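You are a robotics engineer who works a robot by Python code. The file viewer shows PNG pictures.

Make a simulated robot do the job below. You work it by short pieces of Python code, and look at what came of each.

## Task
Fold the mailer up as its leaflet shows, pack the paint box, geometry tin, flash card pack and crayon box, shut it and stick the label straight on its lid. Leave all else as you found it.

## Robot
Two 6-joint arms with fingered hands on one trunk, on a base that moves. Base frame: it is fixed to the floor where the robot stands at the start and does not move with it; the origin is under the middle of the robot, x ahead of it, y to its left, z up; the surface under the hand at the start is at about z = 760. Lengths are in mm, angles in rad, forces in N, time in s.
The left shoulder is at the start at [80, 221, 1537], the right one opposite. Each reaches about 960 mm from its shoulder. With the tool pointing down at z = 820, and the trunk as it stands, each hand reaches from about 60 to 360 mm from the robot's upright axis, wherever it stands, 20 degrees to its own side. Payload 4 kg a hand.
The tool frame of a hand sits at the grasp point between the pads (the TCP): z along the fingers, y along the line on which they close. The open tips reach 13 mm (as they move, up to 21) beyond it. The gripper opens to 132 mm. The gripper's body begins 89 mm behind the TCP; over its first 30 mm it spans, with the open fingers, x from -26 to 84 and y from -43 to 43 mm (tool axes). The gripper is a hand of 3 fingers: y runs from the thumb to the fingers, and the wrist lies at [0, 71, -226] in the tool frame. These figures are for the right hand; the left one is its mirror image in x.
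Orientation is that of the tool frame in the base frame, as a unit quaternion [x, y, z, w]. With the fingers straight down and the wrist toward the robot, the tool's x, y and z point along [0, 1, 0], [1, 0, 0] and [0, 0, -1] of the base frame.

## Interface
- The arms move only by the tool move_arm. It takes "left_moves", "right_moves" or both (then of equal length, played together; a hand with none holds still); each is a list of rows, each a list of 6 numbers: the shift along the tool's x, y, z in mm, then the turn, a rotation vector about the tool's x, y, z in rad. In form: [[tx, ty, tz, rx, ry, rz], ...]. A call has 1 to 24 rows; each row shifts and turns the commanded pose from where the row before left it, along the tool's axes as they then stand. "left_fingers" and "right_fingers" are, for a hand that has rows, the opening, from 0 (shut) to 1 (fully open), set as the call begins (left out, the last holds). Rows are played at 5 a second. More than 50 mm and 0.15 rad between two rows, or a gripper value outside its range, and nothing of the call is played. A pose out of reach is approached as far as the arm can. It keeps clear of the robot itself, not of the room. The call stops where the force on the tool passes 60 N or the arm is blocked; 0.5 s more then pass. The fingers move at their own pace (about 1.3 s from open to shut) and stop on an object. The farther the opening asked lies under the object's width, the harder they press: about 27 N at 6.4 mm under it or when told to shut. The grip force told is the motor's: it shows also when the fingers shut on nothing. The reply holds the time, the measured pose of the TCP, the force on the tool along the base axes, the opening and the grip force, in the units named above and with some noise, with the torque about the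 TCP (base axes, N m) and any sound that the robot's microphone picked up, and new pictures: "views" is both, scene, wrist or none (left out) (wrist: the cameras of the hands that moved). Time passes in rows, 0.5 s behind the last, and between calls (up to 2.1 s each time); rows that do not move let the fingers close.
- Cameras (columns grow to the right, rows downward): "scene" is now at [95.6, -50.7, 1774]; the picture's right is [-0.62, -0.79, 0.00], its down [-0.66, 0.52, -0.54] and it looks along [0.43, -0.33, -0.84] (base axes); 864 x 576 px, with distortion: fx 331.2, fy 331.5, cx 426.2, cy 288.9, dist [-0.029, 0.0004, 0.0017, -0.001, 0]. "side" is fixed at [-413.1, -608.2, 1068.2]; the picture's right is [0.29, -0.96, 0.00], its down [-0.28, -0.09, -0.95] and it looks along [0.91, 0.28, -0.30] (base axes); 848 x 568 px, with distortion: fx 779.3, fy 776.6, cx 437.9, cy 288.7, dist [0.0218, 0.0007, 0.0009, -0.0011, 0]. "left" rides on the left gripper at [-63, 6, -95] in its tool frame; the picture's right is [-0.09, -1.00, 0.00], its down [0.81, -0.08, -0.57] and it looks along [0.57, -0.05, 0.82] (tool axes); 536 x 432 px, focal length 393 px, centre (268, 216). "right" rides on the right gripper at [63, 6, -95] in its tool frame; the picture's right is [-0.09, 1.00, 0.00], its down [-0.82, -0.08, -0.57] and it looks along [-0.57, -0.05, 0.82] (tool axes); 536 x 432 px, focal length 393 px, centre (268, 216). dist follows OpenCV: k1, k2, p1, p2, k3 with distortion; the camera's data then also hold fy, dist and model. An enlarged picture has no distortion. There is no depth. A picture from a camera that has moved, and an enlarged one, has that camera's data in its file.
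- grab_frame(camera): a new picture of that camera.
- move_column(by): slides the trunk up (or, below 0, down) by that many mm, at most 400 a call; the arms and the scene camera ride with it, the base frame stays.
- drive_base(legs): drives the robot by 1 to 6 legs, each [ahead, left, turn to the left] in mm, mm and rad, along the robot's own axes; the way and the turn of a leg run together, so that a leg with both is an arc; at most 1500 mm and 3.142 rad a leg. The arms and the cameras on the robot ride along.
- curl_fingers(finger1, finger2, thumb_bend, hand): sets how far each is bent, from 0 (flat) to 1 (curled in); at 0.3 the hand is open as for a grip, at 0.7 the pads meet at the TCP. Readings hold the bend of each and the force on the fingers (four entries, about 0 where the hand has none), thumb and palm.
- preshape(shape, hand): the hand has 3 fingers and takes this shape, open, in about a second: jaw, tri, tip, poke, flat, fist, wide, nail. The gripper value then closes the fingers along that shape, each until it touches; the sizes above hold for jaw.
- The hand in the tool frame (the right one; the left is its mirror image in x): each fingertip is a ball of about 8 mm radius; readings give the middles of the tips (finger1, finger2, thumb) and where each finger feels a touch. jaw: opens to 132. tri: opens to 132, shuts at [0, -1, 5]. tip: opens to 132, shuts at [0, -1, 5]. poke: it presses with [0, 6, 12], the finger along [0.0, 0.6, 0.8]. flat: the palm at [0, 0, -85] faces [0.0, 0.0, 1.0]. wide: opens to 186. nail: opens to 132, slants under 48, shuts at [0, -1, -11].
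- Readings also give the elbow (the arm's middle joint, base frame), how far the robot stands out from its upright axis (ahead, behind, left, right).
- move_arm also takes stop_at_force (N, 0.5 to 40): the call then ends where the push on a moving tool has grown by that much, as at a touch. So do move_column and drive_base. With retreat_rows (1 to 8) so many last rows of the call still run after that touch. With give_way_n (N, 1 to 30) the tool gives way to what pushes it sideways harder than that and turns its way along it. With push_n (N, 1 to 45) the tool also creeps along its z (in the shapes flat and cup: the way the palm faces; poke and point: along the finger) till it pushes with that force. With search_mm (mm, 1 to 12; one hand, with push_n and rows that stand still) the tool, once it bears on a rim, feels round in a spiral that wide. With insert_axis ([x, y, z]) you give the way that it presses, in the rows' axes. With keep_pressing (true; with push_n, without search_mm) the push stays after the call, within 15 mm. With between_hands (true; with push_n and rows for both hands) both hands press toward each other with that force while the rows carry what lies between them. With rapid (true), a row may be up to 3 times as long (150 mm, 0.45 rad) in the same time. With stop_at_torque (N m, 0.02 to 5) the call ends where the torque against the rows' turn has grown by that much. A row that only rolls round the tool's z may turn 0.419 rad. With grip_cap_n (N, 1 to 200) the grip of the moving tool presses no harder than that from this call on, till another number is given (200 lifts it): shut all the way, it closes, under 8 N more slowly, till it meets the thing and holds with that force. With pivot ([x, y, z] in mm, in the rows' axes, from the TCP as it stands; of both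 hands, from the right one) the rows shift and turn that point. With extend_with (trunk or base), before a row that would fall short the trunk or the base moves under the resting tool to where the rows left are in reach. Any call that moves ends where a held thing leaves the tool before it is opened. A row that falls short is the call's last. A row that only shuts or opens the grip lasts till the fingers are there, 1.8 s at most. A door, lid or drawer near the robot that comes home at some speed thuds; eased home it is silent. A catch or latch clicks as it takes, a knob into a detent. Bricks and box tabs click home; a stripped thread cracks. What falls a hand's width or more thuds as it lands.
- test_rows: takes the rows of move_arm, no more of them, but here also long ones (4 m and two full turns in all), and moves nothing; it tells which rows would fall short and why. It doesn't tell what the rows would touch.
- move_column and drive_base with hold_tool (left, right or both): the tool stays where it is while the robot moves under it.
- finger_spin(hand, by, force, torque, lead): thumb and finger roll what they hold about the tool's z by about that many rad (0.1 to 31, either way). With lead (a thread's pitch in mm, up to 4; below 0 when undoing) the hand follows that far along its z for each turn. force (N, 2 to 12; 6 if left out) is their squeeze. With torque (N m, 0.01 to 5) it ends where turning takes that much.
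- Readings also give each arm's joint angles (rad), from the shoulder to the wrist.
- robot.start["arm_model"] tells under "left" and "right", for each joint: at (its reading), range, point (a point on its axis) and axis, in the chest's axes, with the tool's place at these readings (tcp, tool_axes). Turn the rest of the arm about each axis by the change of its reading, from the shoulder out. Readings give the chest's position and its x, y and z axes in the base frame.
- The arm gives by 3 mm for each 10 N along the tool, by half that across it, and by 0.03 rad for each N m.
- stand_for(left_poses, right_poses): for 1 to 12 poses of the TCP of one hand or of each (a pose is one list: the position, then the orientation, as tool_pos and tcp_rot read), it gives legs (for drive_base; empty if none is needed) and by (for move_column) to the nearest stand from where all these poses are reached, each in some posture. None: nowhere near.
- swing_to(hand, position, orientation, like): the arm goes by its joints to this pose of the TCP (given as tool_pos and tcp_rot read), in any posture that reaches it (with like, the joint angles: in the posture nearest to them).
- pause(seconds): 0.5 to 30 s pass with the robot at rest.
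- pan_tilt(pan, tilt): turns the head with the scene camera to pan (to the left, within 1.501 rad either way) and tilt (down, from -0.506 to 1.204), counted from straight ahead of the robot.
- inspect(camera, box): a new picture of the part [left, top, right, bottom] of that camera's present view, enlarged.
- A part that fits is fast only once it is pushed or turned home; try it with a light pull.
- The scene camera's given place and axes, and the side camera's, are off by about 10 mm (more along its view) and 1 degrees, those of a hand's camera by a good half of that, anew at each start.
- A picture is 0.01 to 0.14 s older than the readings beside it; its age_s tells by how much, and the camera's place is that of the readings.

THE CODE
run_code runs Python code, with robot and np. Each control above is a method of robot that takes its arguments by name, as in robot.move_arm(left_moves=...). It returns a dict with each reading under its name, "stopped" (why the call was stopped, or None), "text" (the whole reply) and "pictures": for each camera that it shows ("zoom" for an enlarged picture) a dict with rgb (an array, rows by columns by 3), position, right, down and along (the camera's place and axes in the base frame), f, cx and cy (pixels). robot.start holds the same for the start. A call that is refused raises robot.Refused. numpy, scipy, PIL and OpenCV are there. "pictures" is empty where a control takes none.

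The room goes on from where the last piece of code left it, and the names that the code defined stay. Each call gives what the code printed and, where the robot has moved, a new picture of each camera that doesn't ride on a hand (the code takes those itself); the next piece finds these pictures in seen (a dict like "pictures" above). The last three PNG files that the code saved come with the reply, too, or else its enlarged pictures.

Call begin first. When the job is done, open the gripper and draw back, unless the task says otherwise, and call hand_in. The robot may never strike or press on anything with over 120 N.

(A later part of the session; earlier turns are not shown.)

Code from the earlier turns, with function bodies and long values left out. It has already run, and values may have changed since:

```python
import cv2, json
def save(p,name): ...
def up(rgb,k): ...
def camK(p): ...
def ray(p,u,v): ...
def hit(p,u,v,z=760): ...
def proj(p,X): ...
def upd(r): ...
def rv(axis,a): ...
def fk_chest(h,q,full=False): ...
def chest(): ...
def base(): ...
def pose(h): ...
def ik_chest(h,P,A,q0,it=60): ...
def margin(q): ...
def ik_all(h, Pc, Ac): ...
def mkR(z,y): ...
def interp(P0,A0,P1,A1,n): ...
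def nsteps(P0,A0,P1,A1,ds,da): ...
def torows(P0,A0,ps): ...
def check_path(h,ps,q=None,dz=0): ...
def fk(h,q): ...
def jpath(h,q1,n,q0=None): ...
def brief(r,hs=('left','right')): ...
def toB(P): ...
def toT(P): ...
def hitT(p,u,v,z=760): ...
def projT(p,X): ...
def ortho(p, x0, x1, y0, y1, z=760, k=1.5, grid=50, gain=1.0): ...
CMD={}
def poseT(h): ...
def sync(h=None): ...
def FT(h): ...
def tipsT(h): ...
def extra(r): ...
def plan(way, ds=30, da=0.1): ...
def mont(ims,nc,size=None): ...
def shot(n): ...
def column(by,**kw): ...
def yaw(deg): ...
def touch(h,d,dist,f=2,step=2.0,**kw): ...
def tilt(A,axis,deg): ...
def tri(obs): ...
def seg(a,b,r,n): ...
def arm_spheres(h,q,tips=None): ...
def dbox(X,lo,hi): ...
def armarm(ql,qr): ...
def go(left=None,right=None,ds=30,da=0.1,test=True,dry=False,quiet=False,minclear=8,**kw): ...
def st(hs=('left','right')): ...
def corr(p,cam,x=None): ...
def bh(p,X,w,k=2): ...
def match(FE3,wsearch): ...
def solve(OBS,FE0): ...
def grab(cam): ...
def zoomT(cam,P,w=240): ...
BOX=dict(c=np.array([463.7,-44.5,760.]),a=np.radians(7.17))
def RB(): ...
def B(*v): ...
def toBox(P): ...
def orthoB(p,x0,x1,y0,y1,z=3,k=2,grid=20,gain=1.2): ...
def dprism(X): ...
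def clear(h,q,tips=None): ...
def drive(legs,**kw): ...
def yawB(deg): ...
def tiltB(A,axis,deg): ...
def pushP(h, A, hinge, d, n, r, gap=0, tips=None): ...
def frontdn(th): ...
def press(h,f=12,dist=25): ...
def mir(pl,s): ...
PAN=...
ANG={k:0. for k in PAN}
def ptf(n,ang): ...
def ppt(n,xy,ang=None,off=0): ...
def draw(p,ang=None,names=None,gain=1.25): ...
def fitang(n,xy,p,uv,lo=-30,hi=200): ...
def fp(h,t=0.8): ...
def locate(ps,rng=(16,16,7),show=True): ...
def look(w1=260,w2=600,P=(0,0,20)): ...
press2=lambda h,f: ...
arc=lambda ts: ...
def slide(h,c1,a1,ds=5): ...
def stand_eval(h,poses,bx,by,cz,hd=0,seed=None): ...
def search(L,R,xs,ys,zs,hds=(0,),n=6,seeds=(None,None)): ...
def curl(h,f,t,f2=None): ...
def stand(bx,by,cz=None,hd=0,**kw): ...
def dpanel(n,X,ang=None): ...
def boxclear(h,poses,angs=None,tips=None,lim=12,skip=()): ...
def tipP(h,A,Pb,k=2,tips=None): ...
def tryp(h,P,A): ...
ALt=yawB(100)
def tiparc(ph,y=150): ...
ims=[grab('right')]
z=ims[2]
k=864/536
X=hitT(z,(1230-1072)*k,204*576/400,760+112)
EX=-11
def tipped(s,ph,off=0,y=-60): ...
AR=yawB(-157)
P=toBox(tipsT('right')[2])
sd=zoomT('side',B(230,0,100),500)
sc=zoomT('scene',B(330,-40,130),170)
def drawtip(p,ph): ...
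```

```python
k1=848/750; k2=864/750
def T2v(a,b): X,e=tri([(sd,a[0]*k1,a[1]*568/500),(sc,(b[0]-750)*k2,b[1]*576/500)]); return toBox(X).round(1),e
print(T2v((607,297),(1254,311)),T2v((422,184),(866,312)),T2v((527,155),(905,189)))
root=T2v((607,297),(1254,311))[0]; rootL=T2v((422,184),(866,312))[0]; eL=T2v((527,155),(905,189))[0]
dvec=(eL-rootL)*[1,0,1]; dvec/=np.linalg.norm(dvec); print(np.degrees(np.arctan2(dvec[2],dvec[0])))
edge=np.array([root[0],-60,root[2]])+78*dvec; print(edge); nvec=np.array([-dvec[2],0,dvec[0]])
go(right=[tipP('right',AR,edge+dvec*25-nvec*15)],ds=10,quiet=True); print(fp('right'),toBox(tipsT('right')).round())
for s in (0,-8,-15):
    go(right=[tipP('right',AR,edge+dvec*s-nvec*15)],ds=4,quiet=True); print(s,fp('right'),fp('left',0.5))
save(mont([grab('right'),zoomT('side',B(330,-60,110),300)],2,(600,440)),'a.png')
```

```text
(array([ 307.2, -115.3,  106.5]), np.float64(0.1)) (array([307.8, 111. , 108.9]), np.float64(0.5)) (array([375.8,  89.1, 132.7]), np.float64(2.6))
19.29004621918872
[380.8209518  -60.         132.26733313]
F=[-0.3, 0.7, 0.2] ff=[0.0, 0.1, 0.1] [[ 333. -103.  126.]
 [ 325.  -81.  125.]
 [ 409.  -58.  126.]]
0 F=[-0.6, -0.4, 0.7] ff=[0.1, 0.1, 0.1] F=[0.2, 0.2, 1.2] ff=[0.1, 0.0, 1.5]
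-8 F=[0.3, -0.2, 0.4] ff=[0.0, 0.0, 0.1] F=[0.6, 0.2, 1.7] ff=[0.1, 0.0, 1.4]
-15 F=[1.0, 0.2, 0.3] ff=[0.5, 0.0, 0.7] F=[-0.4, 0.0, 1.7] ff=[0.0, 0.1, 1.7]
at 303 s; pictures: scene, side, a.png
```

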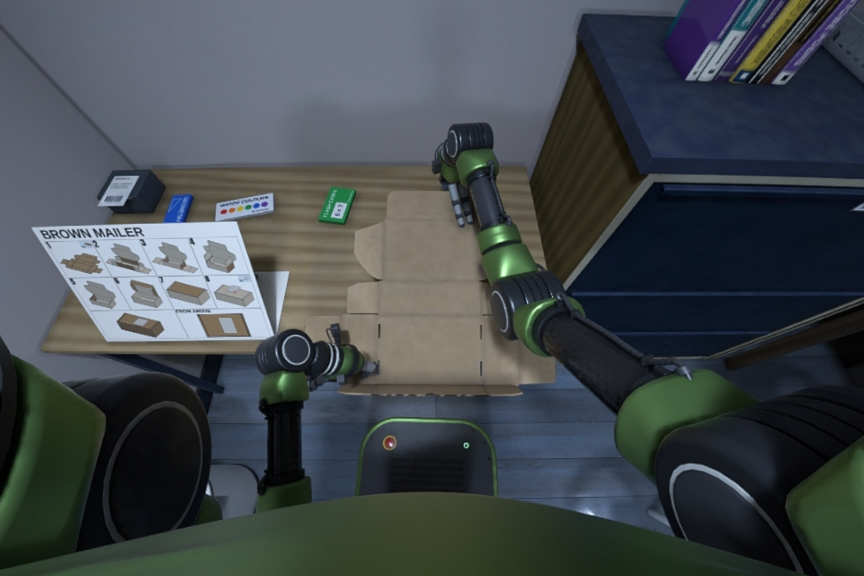

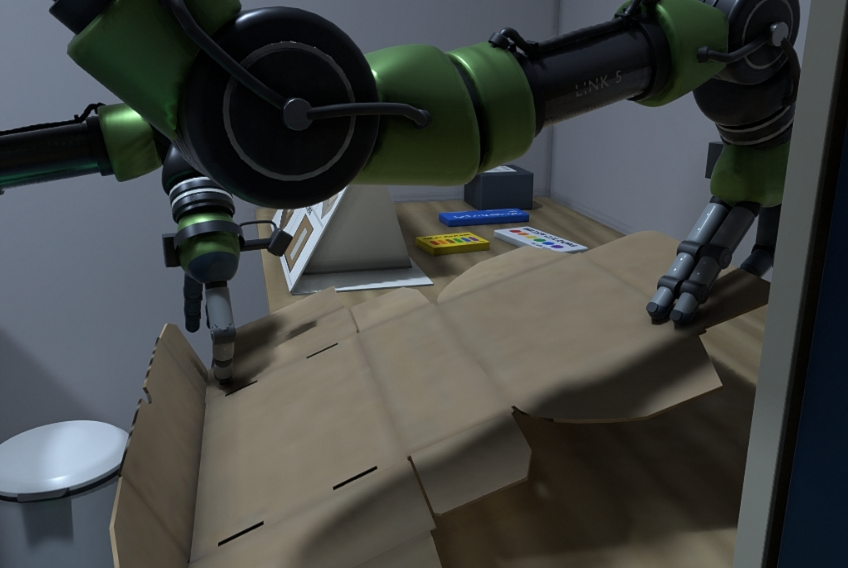

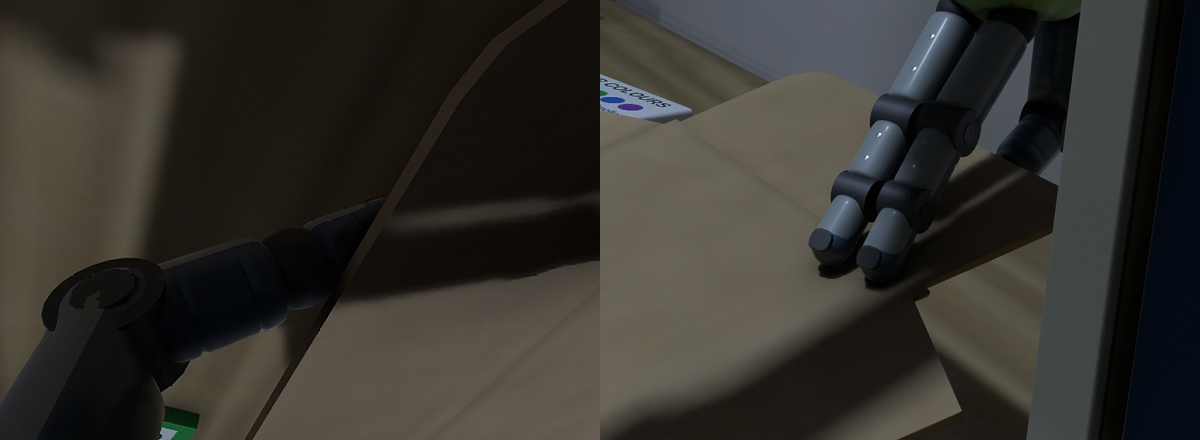

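```python
go(left=[CMD['left'][0]+[0,0,10]],ds=3,quiet=True); print(fp('right'))
go(left=[B(-40,165,100)],ds=20,quiet=True)
upd(robot.preshape(shape='jaw',hand='left'))
AH=yawB(90)
go(left=[(B(35,30,100),AH),B(35,30,48)],left_fingers=0.55,ds=20)
Pr=CMD['right'][0]
for z,dx in ((36,0),(27,-2),(19,-5)):
    go(left=[B(35,30,z)],right=[Pr+RB()@[dx,0,0]],ds=3,quiet=True); print(z,fp('left',0.5),fp('right',0.5))
press2('left',16); st()
save(mont([grab('right'),zoomT('side',B(200,-60,60),700)],2,(600,440)),'a.png')
```

```text
!! time_s: 303.4 []
F=[-0.0, -0.6, -0.1] ff=[0.2, 0.0, 0.0]
t=310 | l P=[368.4, -11.2, 808.0] d=[-0.7, 1.9, 0.0] F=[-0.7, 0.3, -0.6] op=72.3 ff=[0.0, 0.0, 0.0] m=0.38
36 F=[0.0, -0.4, 0.2] ff=[0.0, 0.0, 0.0] F=[-0.4, 0.5, -0.5] ff=[0.0, 0.1, 0.3]
27 F=[0.3, -0.3, 3.5] ff=[3.2, 0.1, 0.1] F=[0.8, -0.2, 0.2] ff=[0.0, 0.1, 0.7]
19 F=[-0.5, -0.0, 4.9] ff=[5.1, 0.0, 0.0] F=[0.3, -0.2, -0.6] ff=[0.1, 0.1, 1.0]
t=319 | l P=[371.0, -11.9, 776.3] d=[1.9, 1.2, 3.8] F=[2.3, 1.6, 13.2] op=72.1 ff=[6.2, 3.5, 3.5] m=0.45 | r P=[717.9, -82.2, 859.3] d=[-1.0, 0.3, -0.3] F=[0.0, 0.7, -0.9] op=71.6 ff=[0.0, 0.0, 0.9] m=0.05
at 319 s; pictures: scene, side, a.png
```

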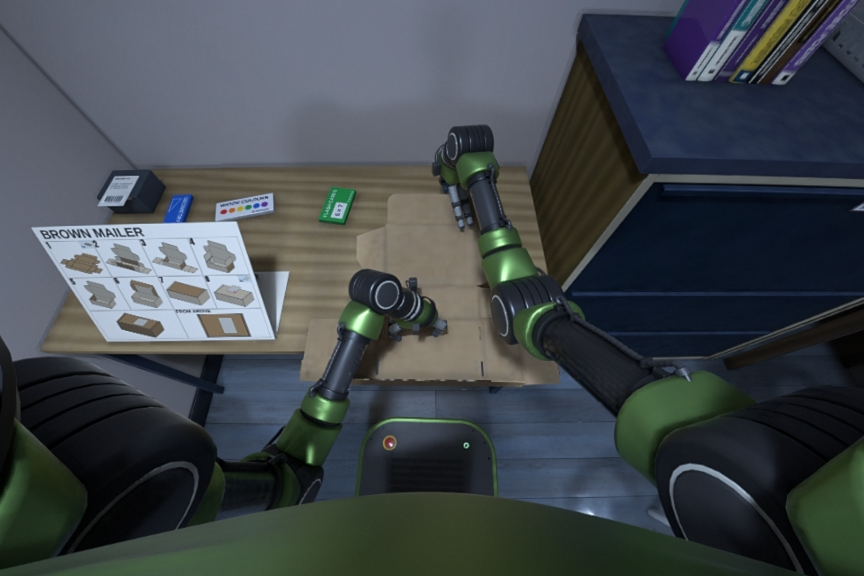

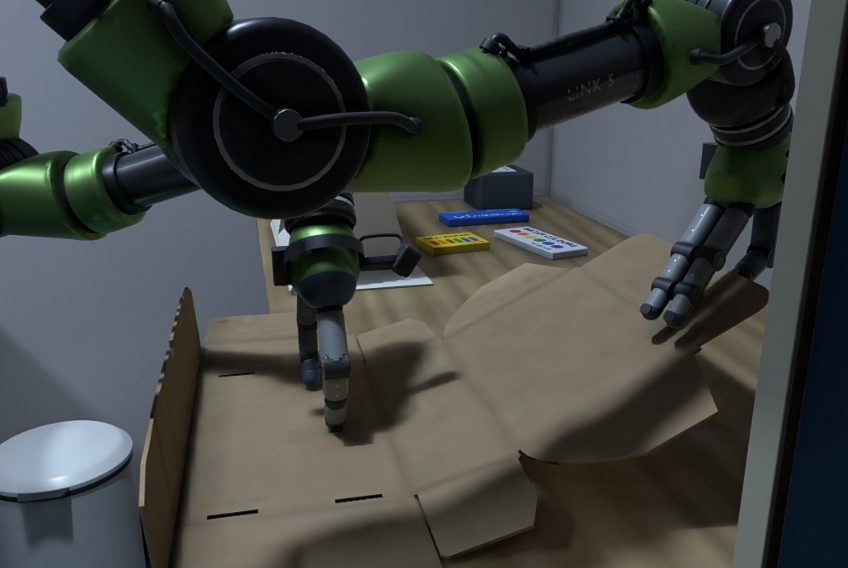

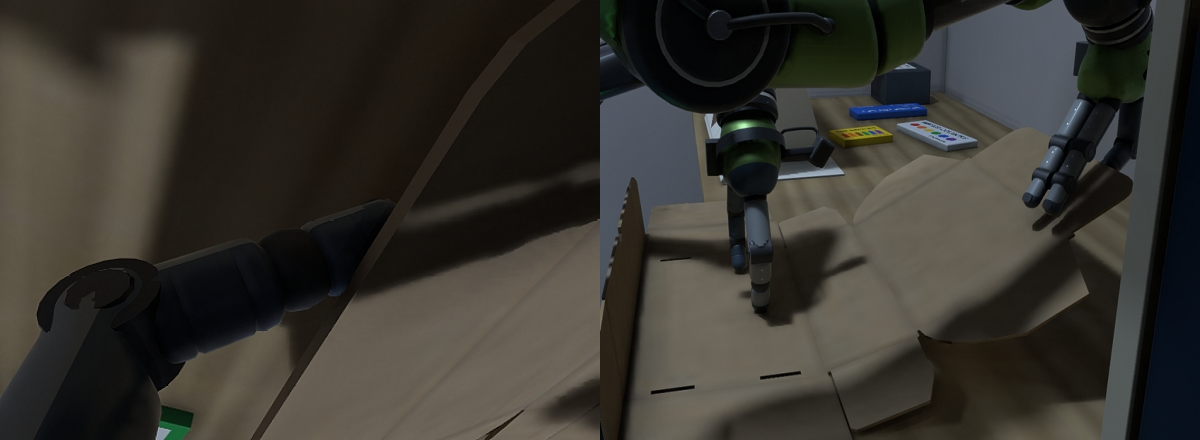

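```python
a,b=look(); locate([a,b],(12,8,4))
P=toBox(tipsT('right')[2]); print(P, np.hypot(P[0]-82.5,P[2]-1.5), np.degrees(np.arctan2(P[2]-1.5,P[0]-82.5)))
def lidw(th,r,yw,tl,y=-60):
    A=tiltB(yawB(yw),[0,1,0],-tl); t=np.radians(th)
    return (tipP('right',A,(82.5+r*np.cos(t),y,1.5+r*np.sin(t))),A)
W=[lidw(28,301,-153,0),lidw(35,298,-148,0),lidw(43,295,-143,3),lidw(51,292,-138,8),lidw(58,290,-135,12),lidw(65,288,-132,16)]
go(right=W,dry=True)
boxclear('right',W,[dict(K=t-3,lid=8) for t in (28,35,43,51,58,65)])
boxclear('left',[CMD['left']]*2,[dict(K=t-3,lid=8) for t in (58,65)],skip=('base',))
```

```text
box moved [-3.3  1.5 -1.3] score 0.398 now [332.  -43.1] 1.0
[368.765846   -53.40327832 114.7832635 ] 307.8656076529817 21.590067151611112
right min margin 0.07 at row 1/12 [-0.26  0.63  0.    1.25  0.15 -1.2   2.93] end [-0.33  0.32  0.    2.17  0.27 -1.61  2.67]
right clearance {'leaf': 385, 'cab': 134, 'wall': 200, 'table': 174}
arm-arm 103
every row is in reach
right near box: {'f1:lid': (11, 0), 'f1:tuck': (11, 0), 'th:tuck': (-6, 0)}
left near box: {'cam:lid': (7, 1)}
at 319 s; pictures: scene, side, 463_zoom.png, 465_zoom.png
```

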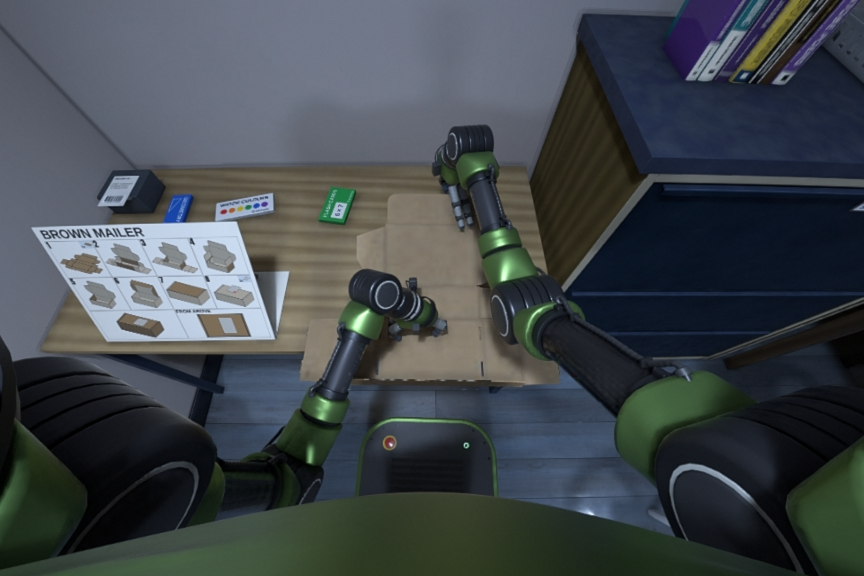

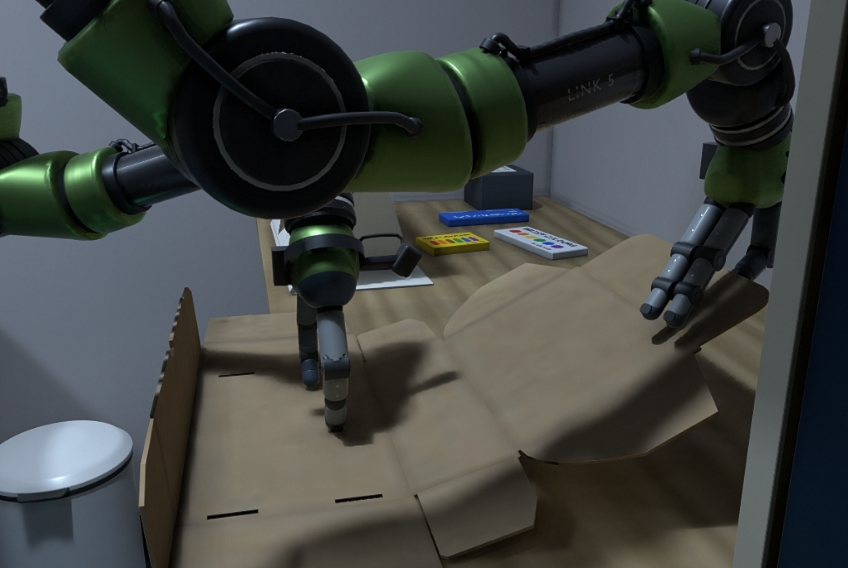

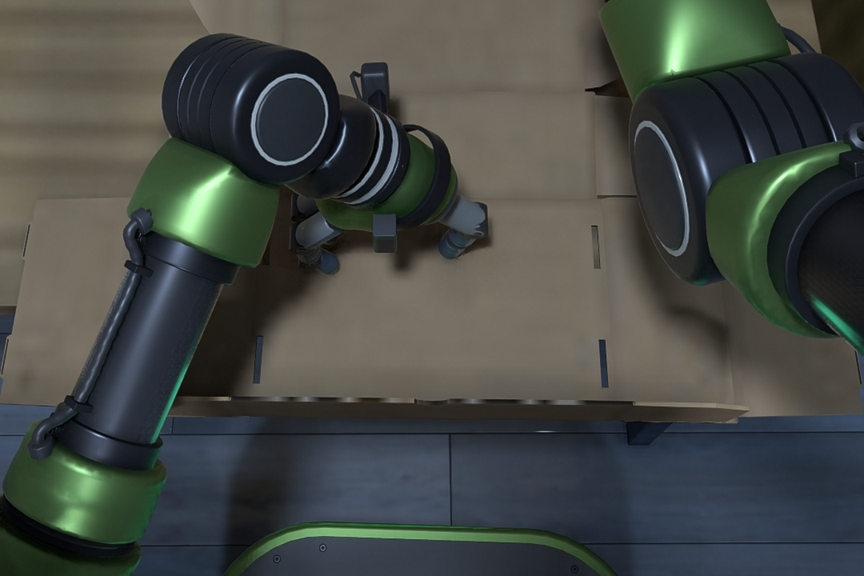

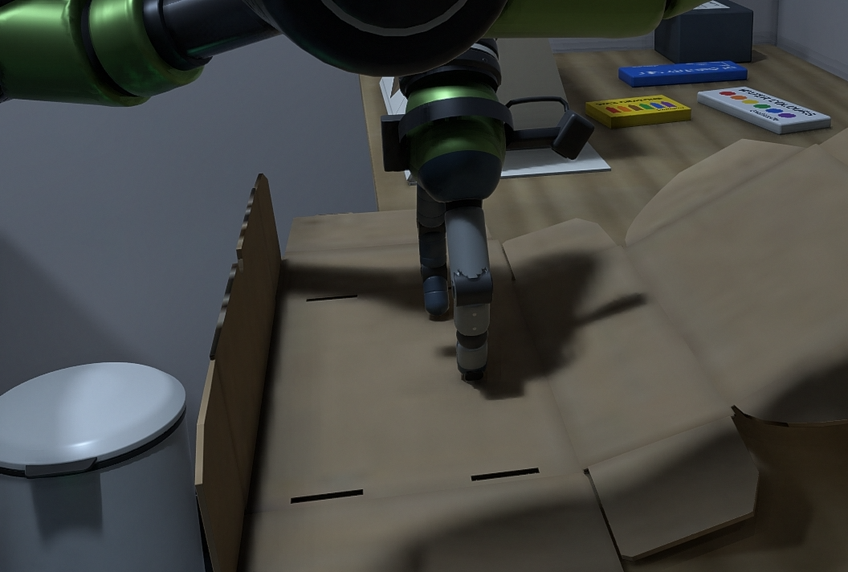

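```python
def nopic(): save(np.zeros((8,8,3),np.uint8),'n.png')
for w in (W[:2],W[2:4],W[4:]):
    go(right=w,ds=10,da=0.05,quiet=True); print(fp('right',0.5),fp('left',0.5))
save(draw(grab('side'),dict(K=60,lid=10,F=85),['base','F','K','lid','tuck']),'a.png')
```

```text
F=[0.4, -0.5, -0.9] ff=[0.0, 0.1, 1.3] F=[1.3, -0.4, 13.9] ff=[6.9, 5.4, 0.9]
F=[0.3, 0.1, -0.3] ff=[0.1, 0.1, 1.3] F=[0.3, 1.0, 13.4] ff=[6.2, 4.6, 2.9]
F=[1.3, -0.3, -0.3] ff=[0.0, 0.1, 1.1] F=[1.0, 0.1, 12.8] ff=[2.9, 7.2, 3.2]
at 329 s; pictures: scene, side, a.png
```

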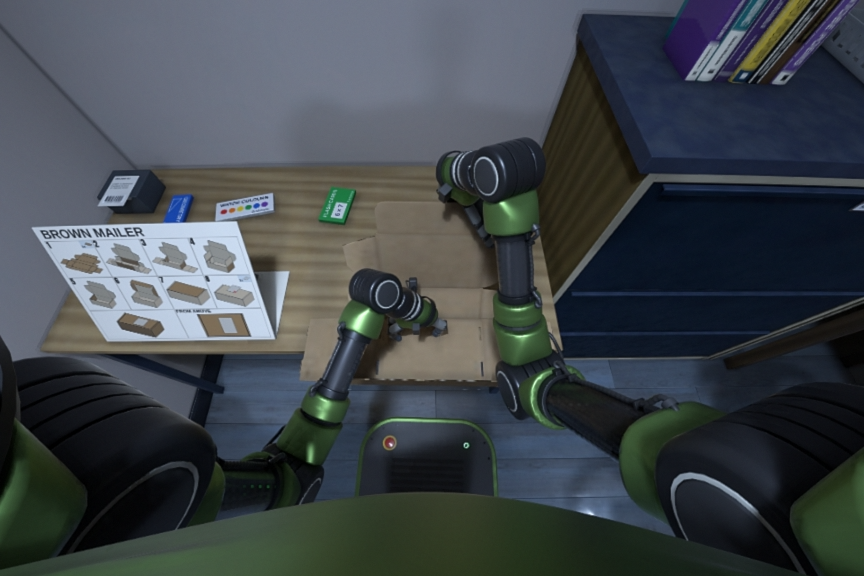

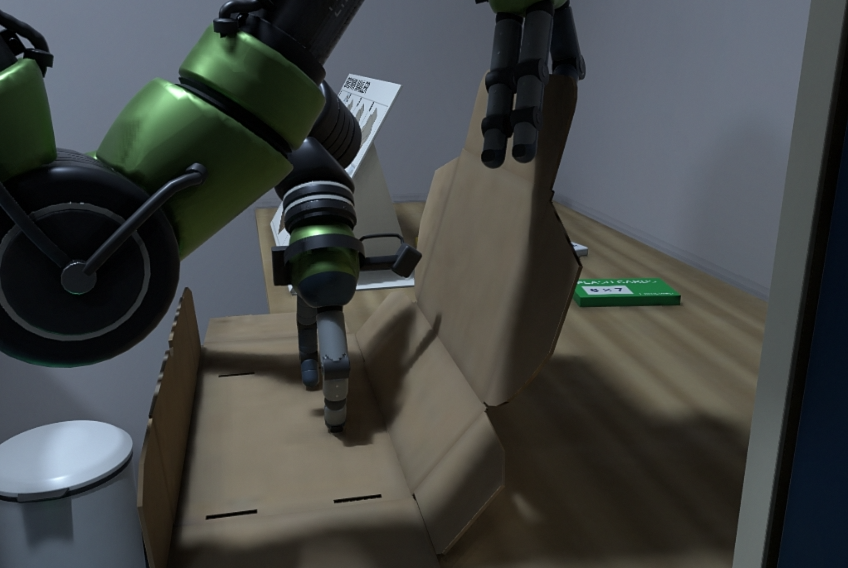

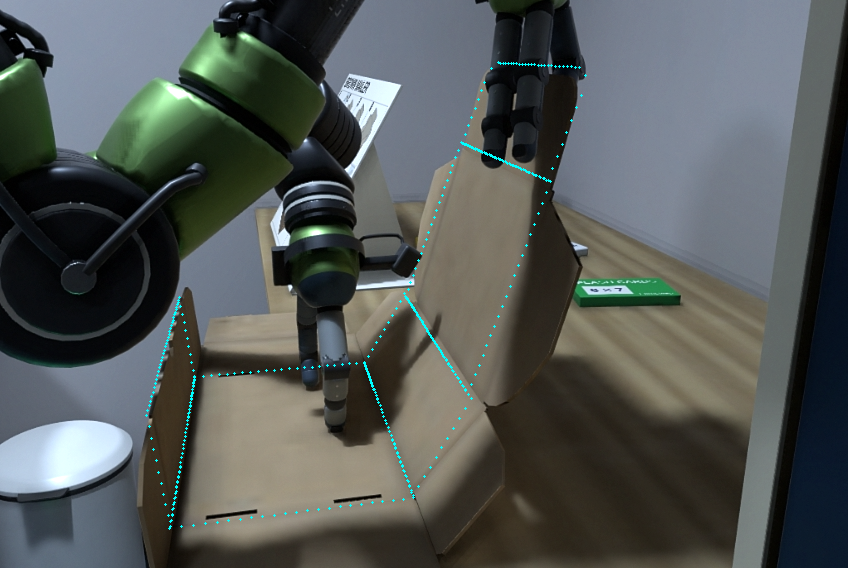

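```python
go(right=[lidw(58,291,-135,10),lidw(50,294,-138,6),lidw(42,297,-143,2)],ds=12,da=0.06,quiet=True); print(fp('right',0.5))
go(right=[lidw(35,300,-148,0)],ds=12,quiet=True); print(fp('right',0.5))
save(draw(grab('side'),dict(K=32,lid=5,F=82),['base','F','K','lid','tuck']),'a.png')
```

```text
F=[0.1, 0.2, -0.8] ff=[0.0, 0.0, 0.4]
F=[0.8, -0.5, -0.3] ff=[0.1, 0.1, 0.2]
at 335 s; pictures: scene, side, a.png
```

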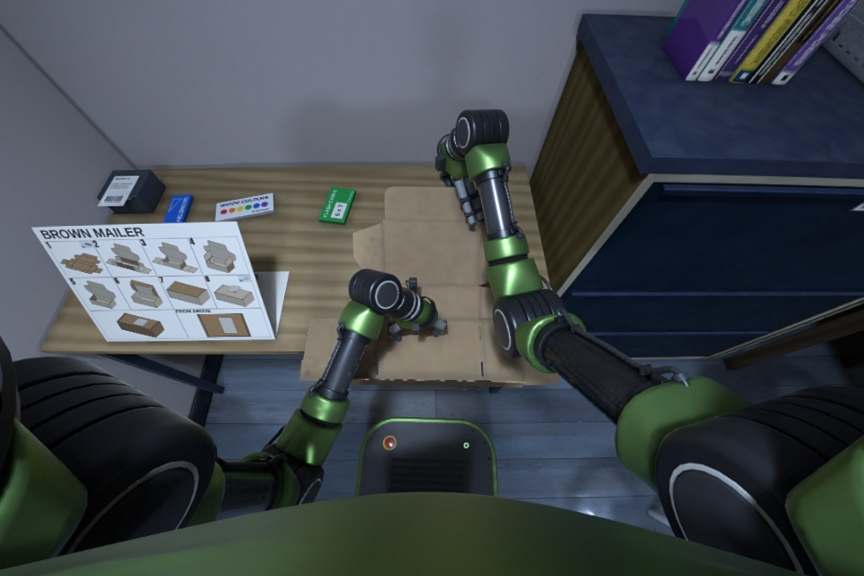

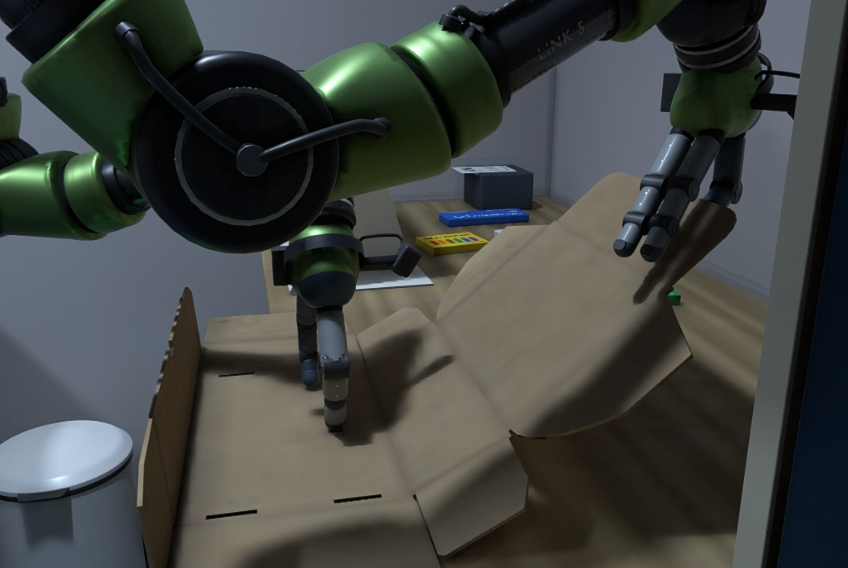

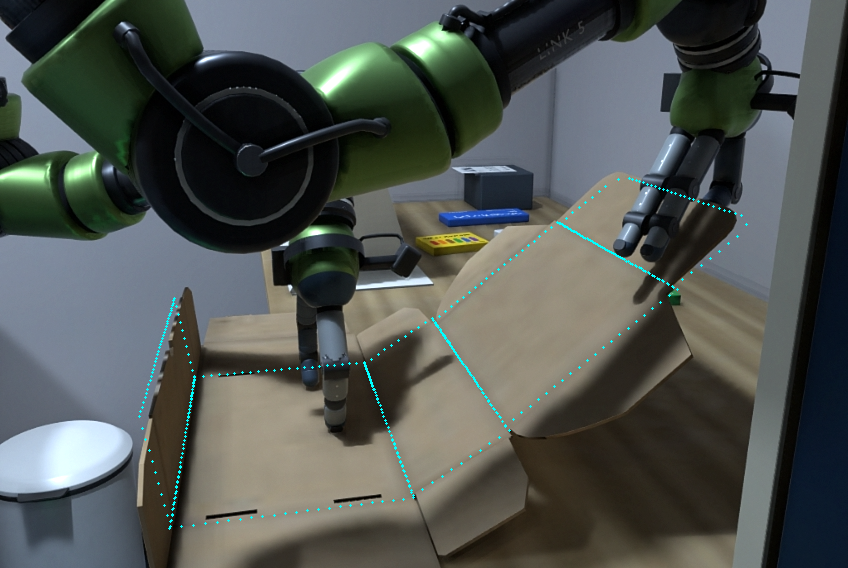

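```python
go(right=[lidw(28,303,-152,0),lidw(24,312,-153,0)],ds=8,quiet=True); print(fp('right',0.5))
go(right=[lidw(26,345,-153,0),lidw(40,370,-145,0)],ds=12,quiet=True)
sync('left'); go(left=[CMD['left'][0]+[0,0,20]],ds=6,quiet=True); go(left=[(B(30,0,32),yawB(90))],left_fingers=1,ds=10,quiet=True)
curl('left',0.2,0.2)
press('left',8,35)
P0=CMD['left'][0].copy()
go(left=[P0+[12,6,0]],ds=3,quiet=True); print(fp('left'))
a,b=look(); locate([a,b],(16,12,4)); nopic()
```

```text
F=[-0.4, -0.5, 0.2] ff=[0.0, 0.0, 0.0]
left tips [[-12.9, 84.0, 0.8], [11.5, 85.1, -0.6], [0.5, -85.3, -1.0]]
  !! time_s: 348.1 []
t=352 | l P=[360.2, -43.7, 770.3] d=[0.7, -0.5, 4.9] F=[-1.3, -0.2, 10.2] op=154.9 ff=[1.9, 1.9, 5.8] m=0.51
F=[-2.5, 0.3, 9.4] ff=[4.1, 3.0, 2.4]
box moved [ 1.2  1.  -0.4] score 0.323 now [333.2 -42.1] 0.6
at 354 s; pictures: scene, side, n.png
```

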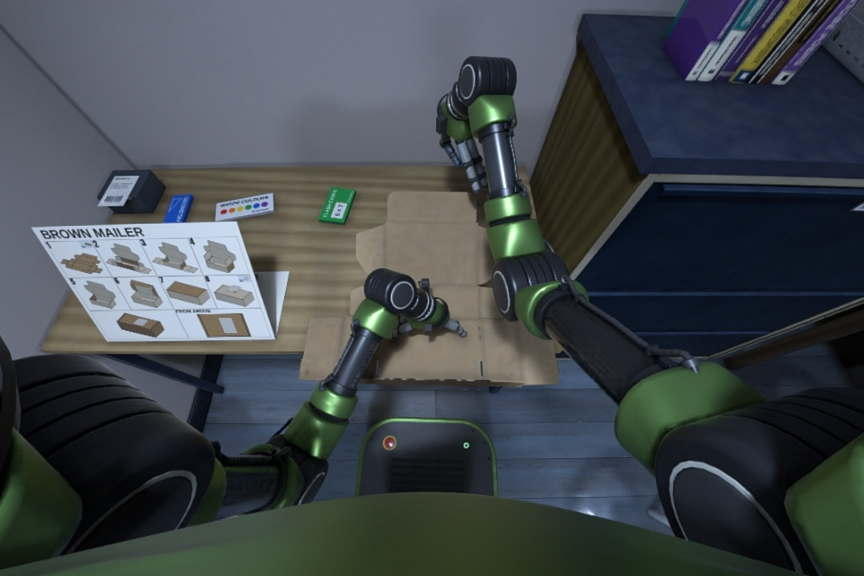

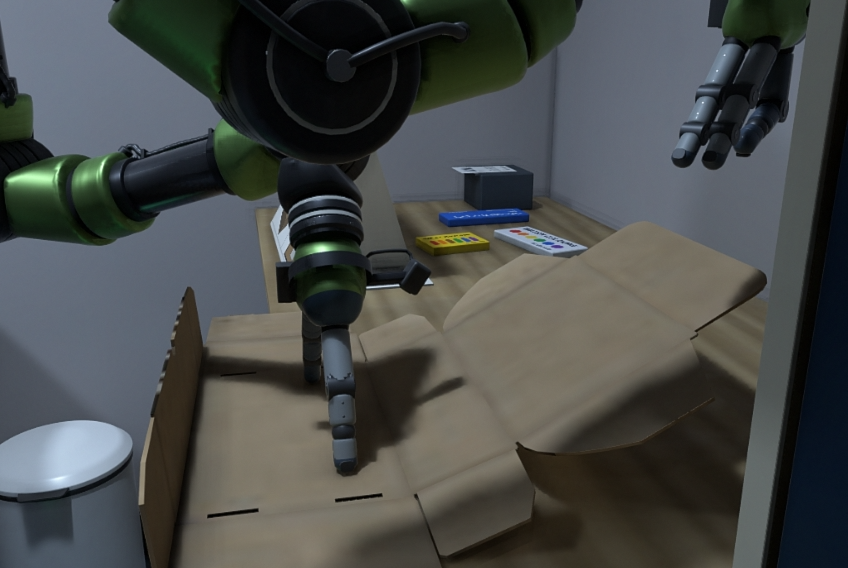

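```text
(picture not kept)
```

```python
ANG.update(F=87,K=23,lid=0)
TH9=np.array([[12,103,-13],[-12,103,-13],[0.2,16.6,-13.6]])
def dustw(K,ld,yw,tl,s=283,y=-165,gap=0):
    a=dict(ANG); a.update(K=K,lid=ld,DR=0); A=tiltB(yawB(yw),[0,1,0],-tl)
    return (tipP('right',A,ppt('DR',(s,y),a,off=-9.5-gap),tips=TH9),A)
SEQ=[(23,0,-150,0,290),(35,7,-146,0,286),(50,15,-140,5,283),(70,16,-135,10,280),(90,16,-130,12,275),(110,16,-125,12,272),(131,16,-122,12,270)]
Rr=[dustw(*s) for s in SEQ]; print([toBox(p).round().tolist() for p,a in Rr])
L=[(B(45,255,17),yawB(125))]
o=search(L,Rr,(-200,-150,-100,-50),(-100,-50,0,50),(1340,1400,1460,1520),n=5)
print(stand_eval('right',Rr,*o[0][1:5])[2],stand_eval('left',L,*o[0][1:5])[2])
```

```text
[[291.0, -157.0, 60.0], [260.0, -156.0, 109.0], [208.0, -154.0, 155.0], [142.0, -153.0, 182.0], [75.0, -152.0, 181.0], [11.0, -151.0, 160.0], [-43.0, -151.0, 118.0]]
[0.4, -50.0, -50.0, 1460.0, 0.0, 0.73, 0.4, 112.0, 112.0]
[0.4, -50.0, -100.0, 1460.0, 0.0, 0.64, 0.4, 123.0, 117.0]
[0.36, -100.0, -100.0, 1400.0, 0.0, 0.55, 0.36, 150.0, 117.0]
[0.35, -100.0, -50.0, 1400.0, 0.0, 0.62, 0.35, 135.0, 112.0]
[0.34, -150.0, 50.0, 1340.0, 0.0, 0.65, 0.34, 151.0, 102.0]
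[array([-0.07,  0.49,  0.  ,  0.88,  0.42, -0.78,  2.47]), array([-0.07,  0.36,  0.  ,  1.23,  0.4 , -1.01,  2.49]), array([-0.07,  0.17,  0.  ,  1.62,  0.43, -1.15,  2.43]), array([-0.07, -0.03,  0.  ,  1.92,  0.47, -1.2 ,  2.35]), array([-0.07, -0.22,  0.  ,  2.09,  0.52, -1.2 ,  2.25]), array([-0.07, -0.39,  0.  ,  2.17,  0.57, -1.16,  2.12]), array([-0.08, -0.54,  0.  ,  2.14,  0.64, -1.03,  1.96])] [array([ 0.31, -0.13,  0.  ,  1.58,  0.69, -1.27,  1.73])]
at 354 s; pictures: none, as the robot has not moved
```

```python
sync(); go(left=[CMD['left'][0]+[0,0,30]],right=[(B(370,-100,220),yawB(-140))],ds=15,quiet=True)
upd(robot.preshape(shape='jaw',hand='left'))
column(140); stand(-70,-60)
AH=yawB(125)
go(left=[(B(45,255,150),AH),B(45,255,32)],left_fingers=0.5,quiet=True)
press('left',18)
a,b=look(P=(100,0,20),w2=800); locate([a,b],(8,6,3))
print(fitang('K',(165.5,-126),grab('side'),np.array([517,443])),fitang('F',(-165,-203+24),grab('side'),np.array([146,420])))
w0=dustw(21,0,-150,0,335,gap=6); w1=dustw(21,0,-150,0,293,gap=6)
boxclear('right',[w0,w1]+Rr,[dict(K=21)]*2+[dict(K=s[0],lid=s[1]) for s in SEQ],tips=TH9)
boxclear('left',[CMD['left']]*len(SEQ),[dict(K=s[0],lid=s[1]) for s in SEQ],skip=('IL','TL','SL'))
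go(right=[(w0[0]+[0,0,70],w0[1]),w0],ds=20)
save(draw(grab('side'),dict(K=21),['base','F','K','lid','tuck','DR']),'a.png')
```

```text
!! time_s: 355.6 []
base [-69.  -57.8] 0.0
  !! time_s: 367.8 []
t=372 | l P=[374.1, 212.9, 777.0] d=[0.8, 0.7, 7.0] F=[-2.8, 1.7, 16.0] op=66.1 ff=[4.0, 7.2, 5.0] m=0.70
box moved [0.3 0.2 0.1] score 0.527 now [333.5 -41.8] 0.8
(np.float64(23.0), np.float64(0.1)) (np.float64(90.0), np.float64(32.3))
right near box: {'f2:DR': (3, 0), 'th:DR': (-10, 3), 'palm:tuck': (-2, 5), 'th:tuck': (11, 4), 'body:tuck': (5, 5), 'plate:tuck': (5, 6)}
left near box: {'th:eKL': (7, 6)}
right min margin -9.00 at row 16/16 [-0.08  0.99  0.   -0.    0.69 -0.43  2.15] end [-0.08  0.99  0.   -0.    0.69 -0.43  2.15]
Traceback (most recent call last):
  File "code50", line 13, in <module>
    go(right=[(w0[0]+[0,0,70],w0[1]),w0],ds=20)
    ~~^^^^^^^^^^^^^^^^^^^^^^^^^^^^^^^^^^^^^^^^^
  File "code21", line 44, in go
    if bad: raise RuntimeError(bad)
            ^^^^^^^^^^^^^^^^^^^^^^^
RuntimeError: out of reach
at 372 s; pictures: scene, side, 535_zoom.png, 537_zoom.png
```

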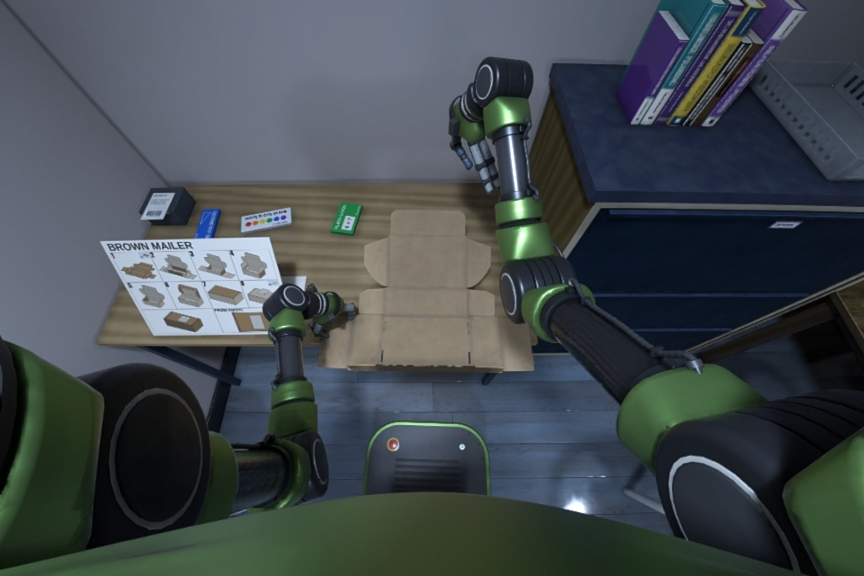

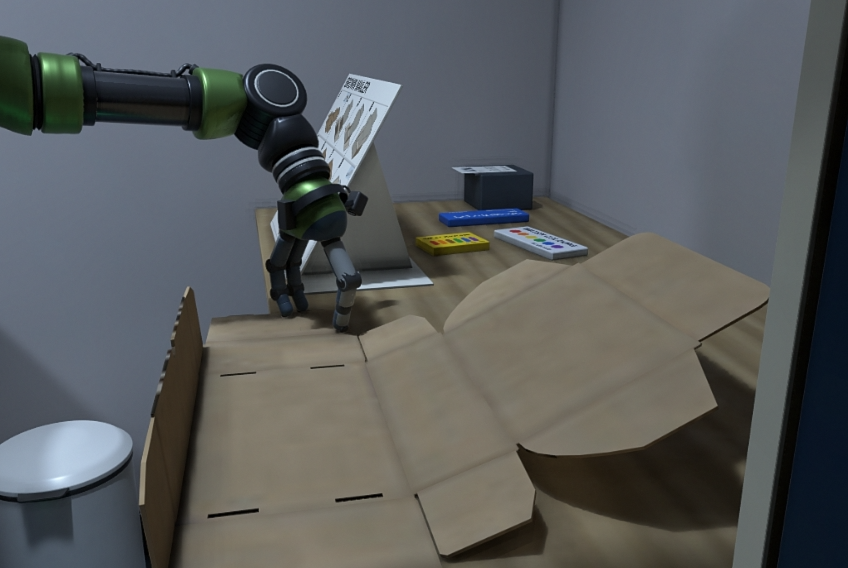

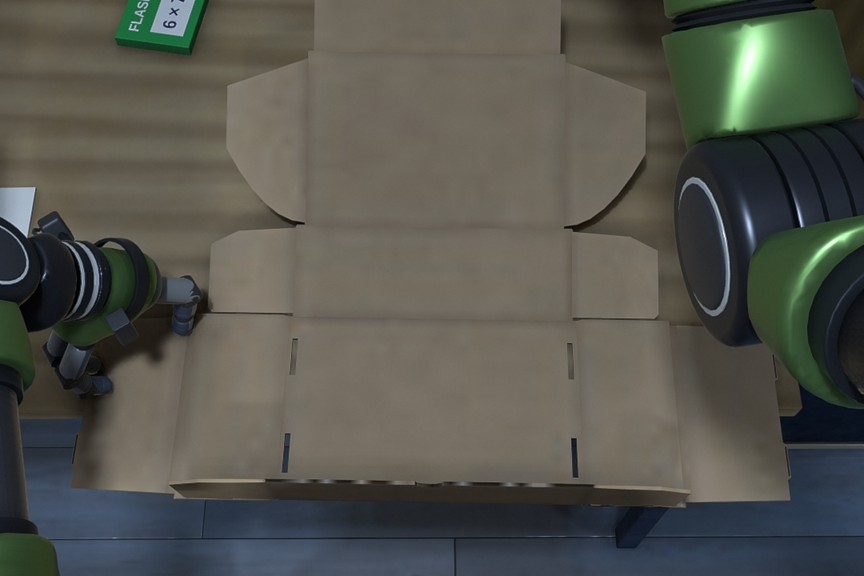

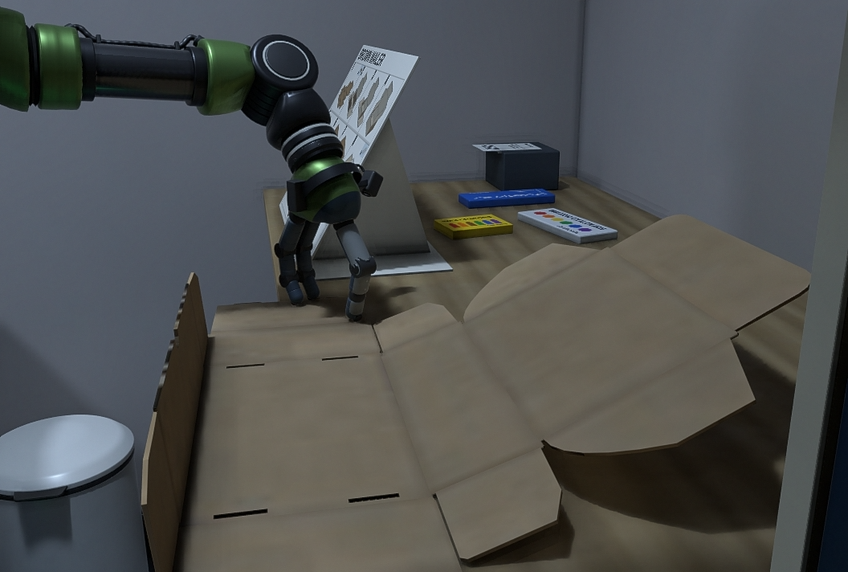

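```python
cl=CMD['left']
column(-60,hold_tool='left'); upd(robot.pause(seconds=0.5)); st()
CMD['left']=(cl[0],cl[1])
w0=dustw(23,0,-150,0,330,y=-168,gap=5); w1=dustw(23,0,-150,0,290,y=-168,gap=5)
go(right=[(w0[0]+[0,0,70],w0[1]),w0],ds=20)
go(right=[w1],ds=5); print(fp('right'))
save(mont([grab('right'),zoomT('side',B(260,-160,80),300)],2,(500,370)),'a.png')
```

```text
t=374 | l P=[374.3, 212.9, 776.8] d=[0.1, -0.0, 0.0] F=[-2.0, 1.2, 14.7] op=65.6 ff=[3.2, 7.7, 4.1] m=0.57 | r P=[643.5, -119.2, 1061.6] d=[-0.0, -0.1, -0.5] F=[-1.5, -0.4, 0.2] op=70.9 ff=[0.1, 0.0, 0.1] m=0.26
t=377 | r P=[666.1, -199.1, 831.4] d=[0.2, -2.2, 0.1] F=[0.9, 0.2, 0.9] op=70.9 ff=[0.0, 0.0, 0.1] m=0.47
t=380 | r P=[630.8, -199.0, 815.3] d=[1.8, -1.5, -0.3] F=[0.0, 0.0, -0.3] op=70.9 ff=[0.0, 0.0, 0.0] m=0.44
F=[0.3, -0.7, -0.6] ff=[0.0, 0.0, 0.1]
at 380 s; pictures: scene, side, a.png
```

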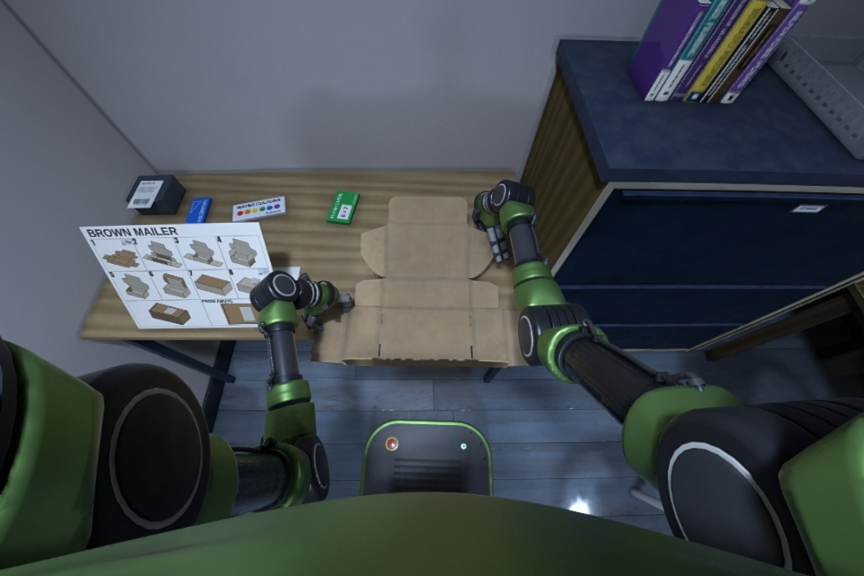

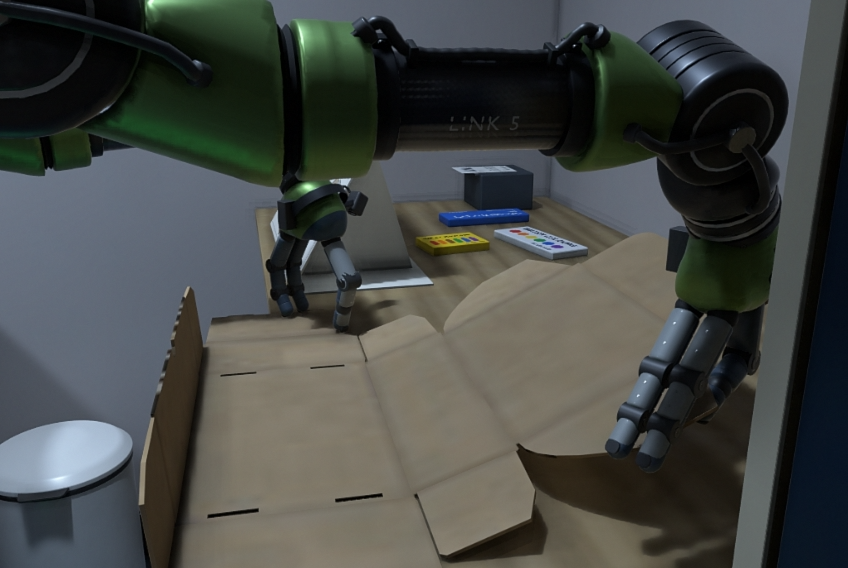

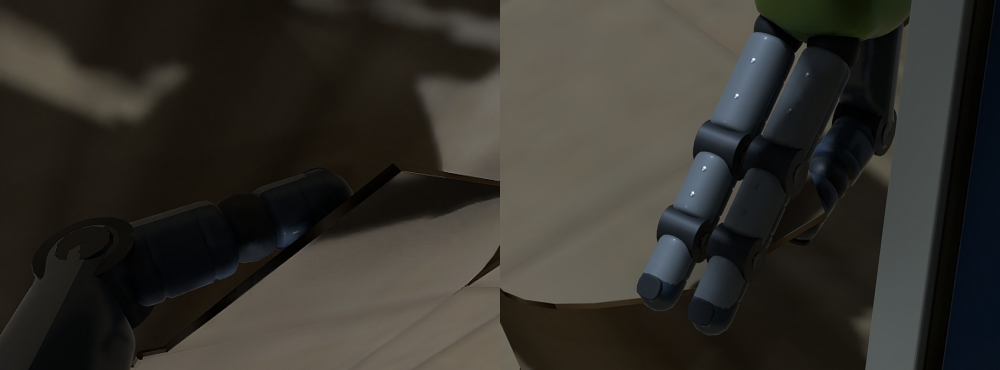

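```python
def run(seq,h='right'):
    go(right=[dustw(*s) for s in seq],ds=10,da=0.05,quiet=True); print(seq[-1][:2],fp('right',0.5),fp('left',0.5))
run([(27,2,-150,0,287,-167),(35,7,-150,0,283,-166)])
run([(42,12,-148,2,280,-166),(50,16,-145,5,276,-166)])
run([(60,18,-140,8,274,-168),(70,18,-135,10,272,-170),(80,18,-132,12,270,-171)])
save(draw(grab('side'),dict(K=78,lid=16),['base','F','K','lid','tuck','DR']),'a.png')
```

```text
(35, 7) F=[0.7, 0.9, 0.1] ff=[0.0, 0.0, 0.7] F=[-0.6, 0.1, 15.3] ff=[2.3, 9.1, 3.9]
(50, 16) F=[0.5, -0.6, -0.7] ff=[0.1, 0.1, 0.9] F=[-2.7, 1.2, 13.1] ff=[4.7, 4.3, 4.6]
(80, 18) F=[1.4, -2.8, 0.6] ff=[0.0, 0.0, 3.1] F=[-0.6, 0.9, 14.3] ff=[1.0, 9.2, 4.1]
at 391 s; pictures: scene, side, a.png
```

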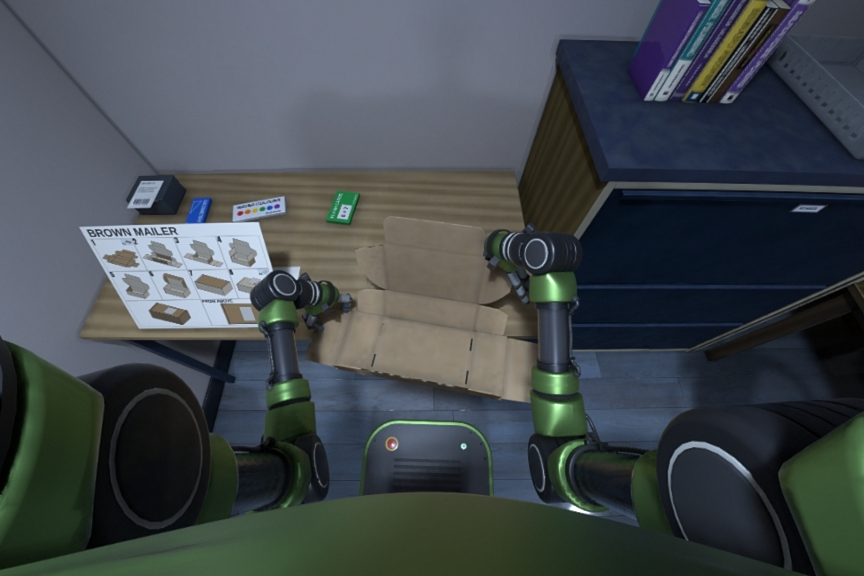

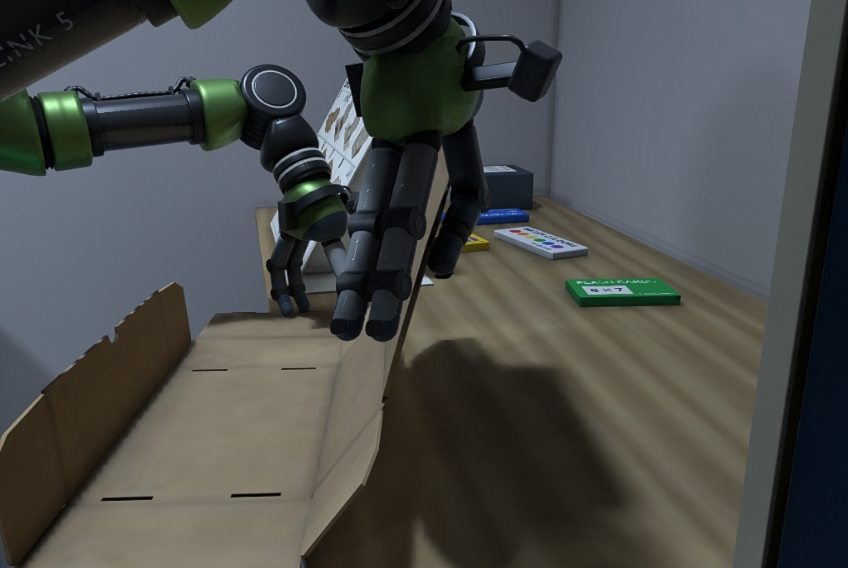

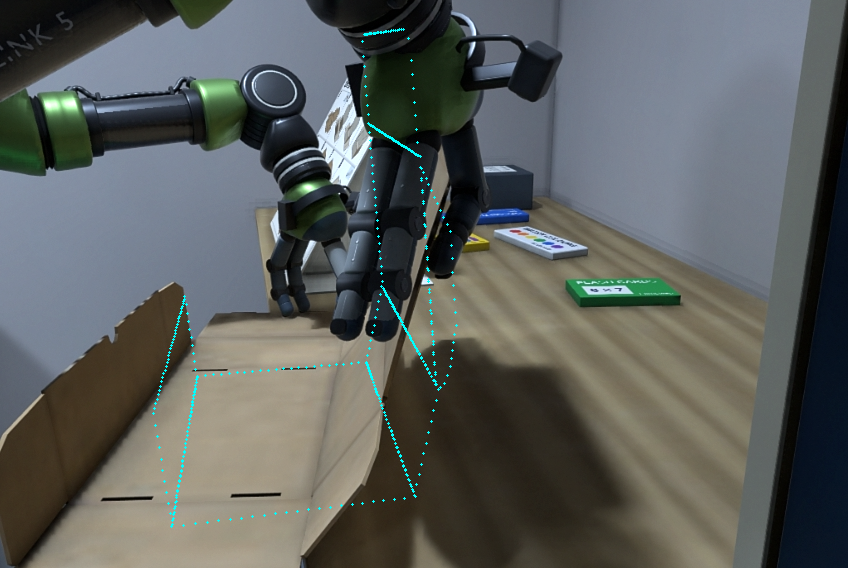

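```python
a,b=look(P=(0,0,20),w2=800)
piv=B(45,255,0); R=rv([0,0,1],np.radians(-11.5)); BOX['c']=piv+R@(BOX['c']-piv); BOX['a']+=np.radians(-11.5)
locate([a,b],(16,12,5))
print(toBox(tipsT('right')).round(),toBox(tipsT('left')).round(),'edge',toBox([[329,-42,760],[335,-250,760],[322,200,760]]).round())
print(fitang('K',(165.5,-126),grab('side'),np.array([385,402])))
save(draw(a,dict(K=55,lid=15)),'a.png')
```

```text
box moved [ 2.7 -5.4  1.8] score 0.310 now [285.  -34.3] -9.0
[[ 133. -235.  175.]
 [ 114. -221.  171.]
 [ 168. -156.  189.]] [[ 31. 295.  12.]
 [ 13. 279.  11.]
 [ 78. 229.  12.]] edge [[  45.   -1.    0.]
 [  83. -205.    0.]
 [  -0.  237.    0.]]
(np.float64(57.5), np.float64(16.5))
at 391 s; pictures: a.png
```

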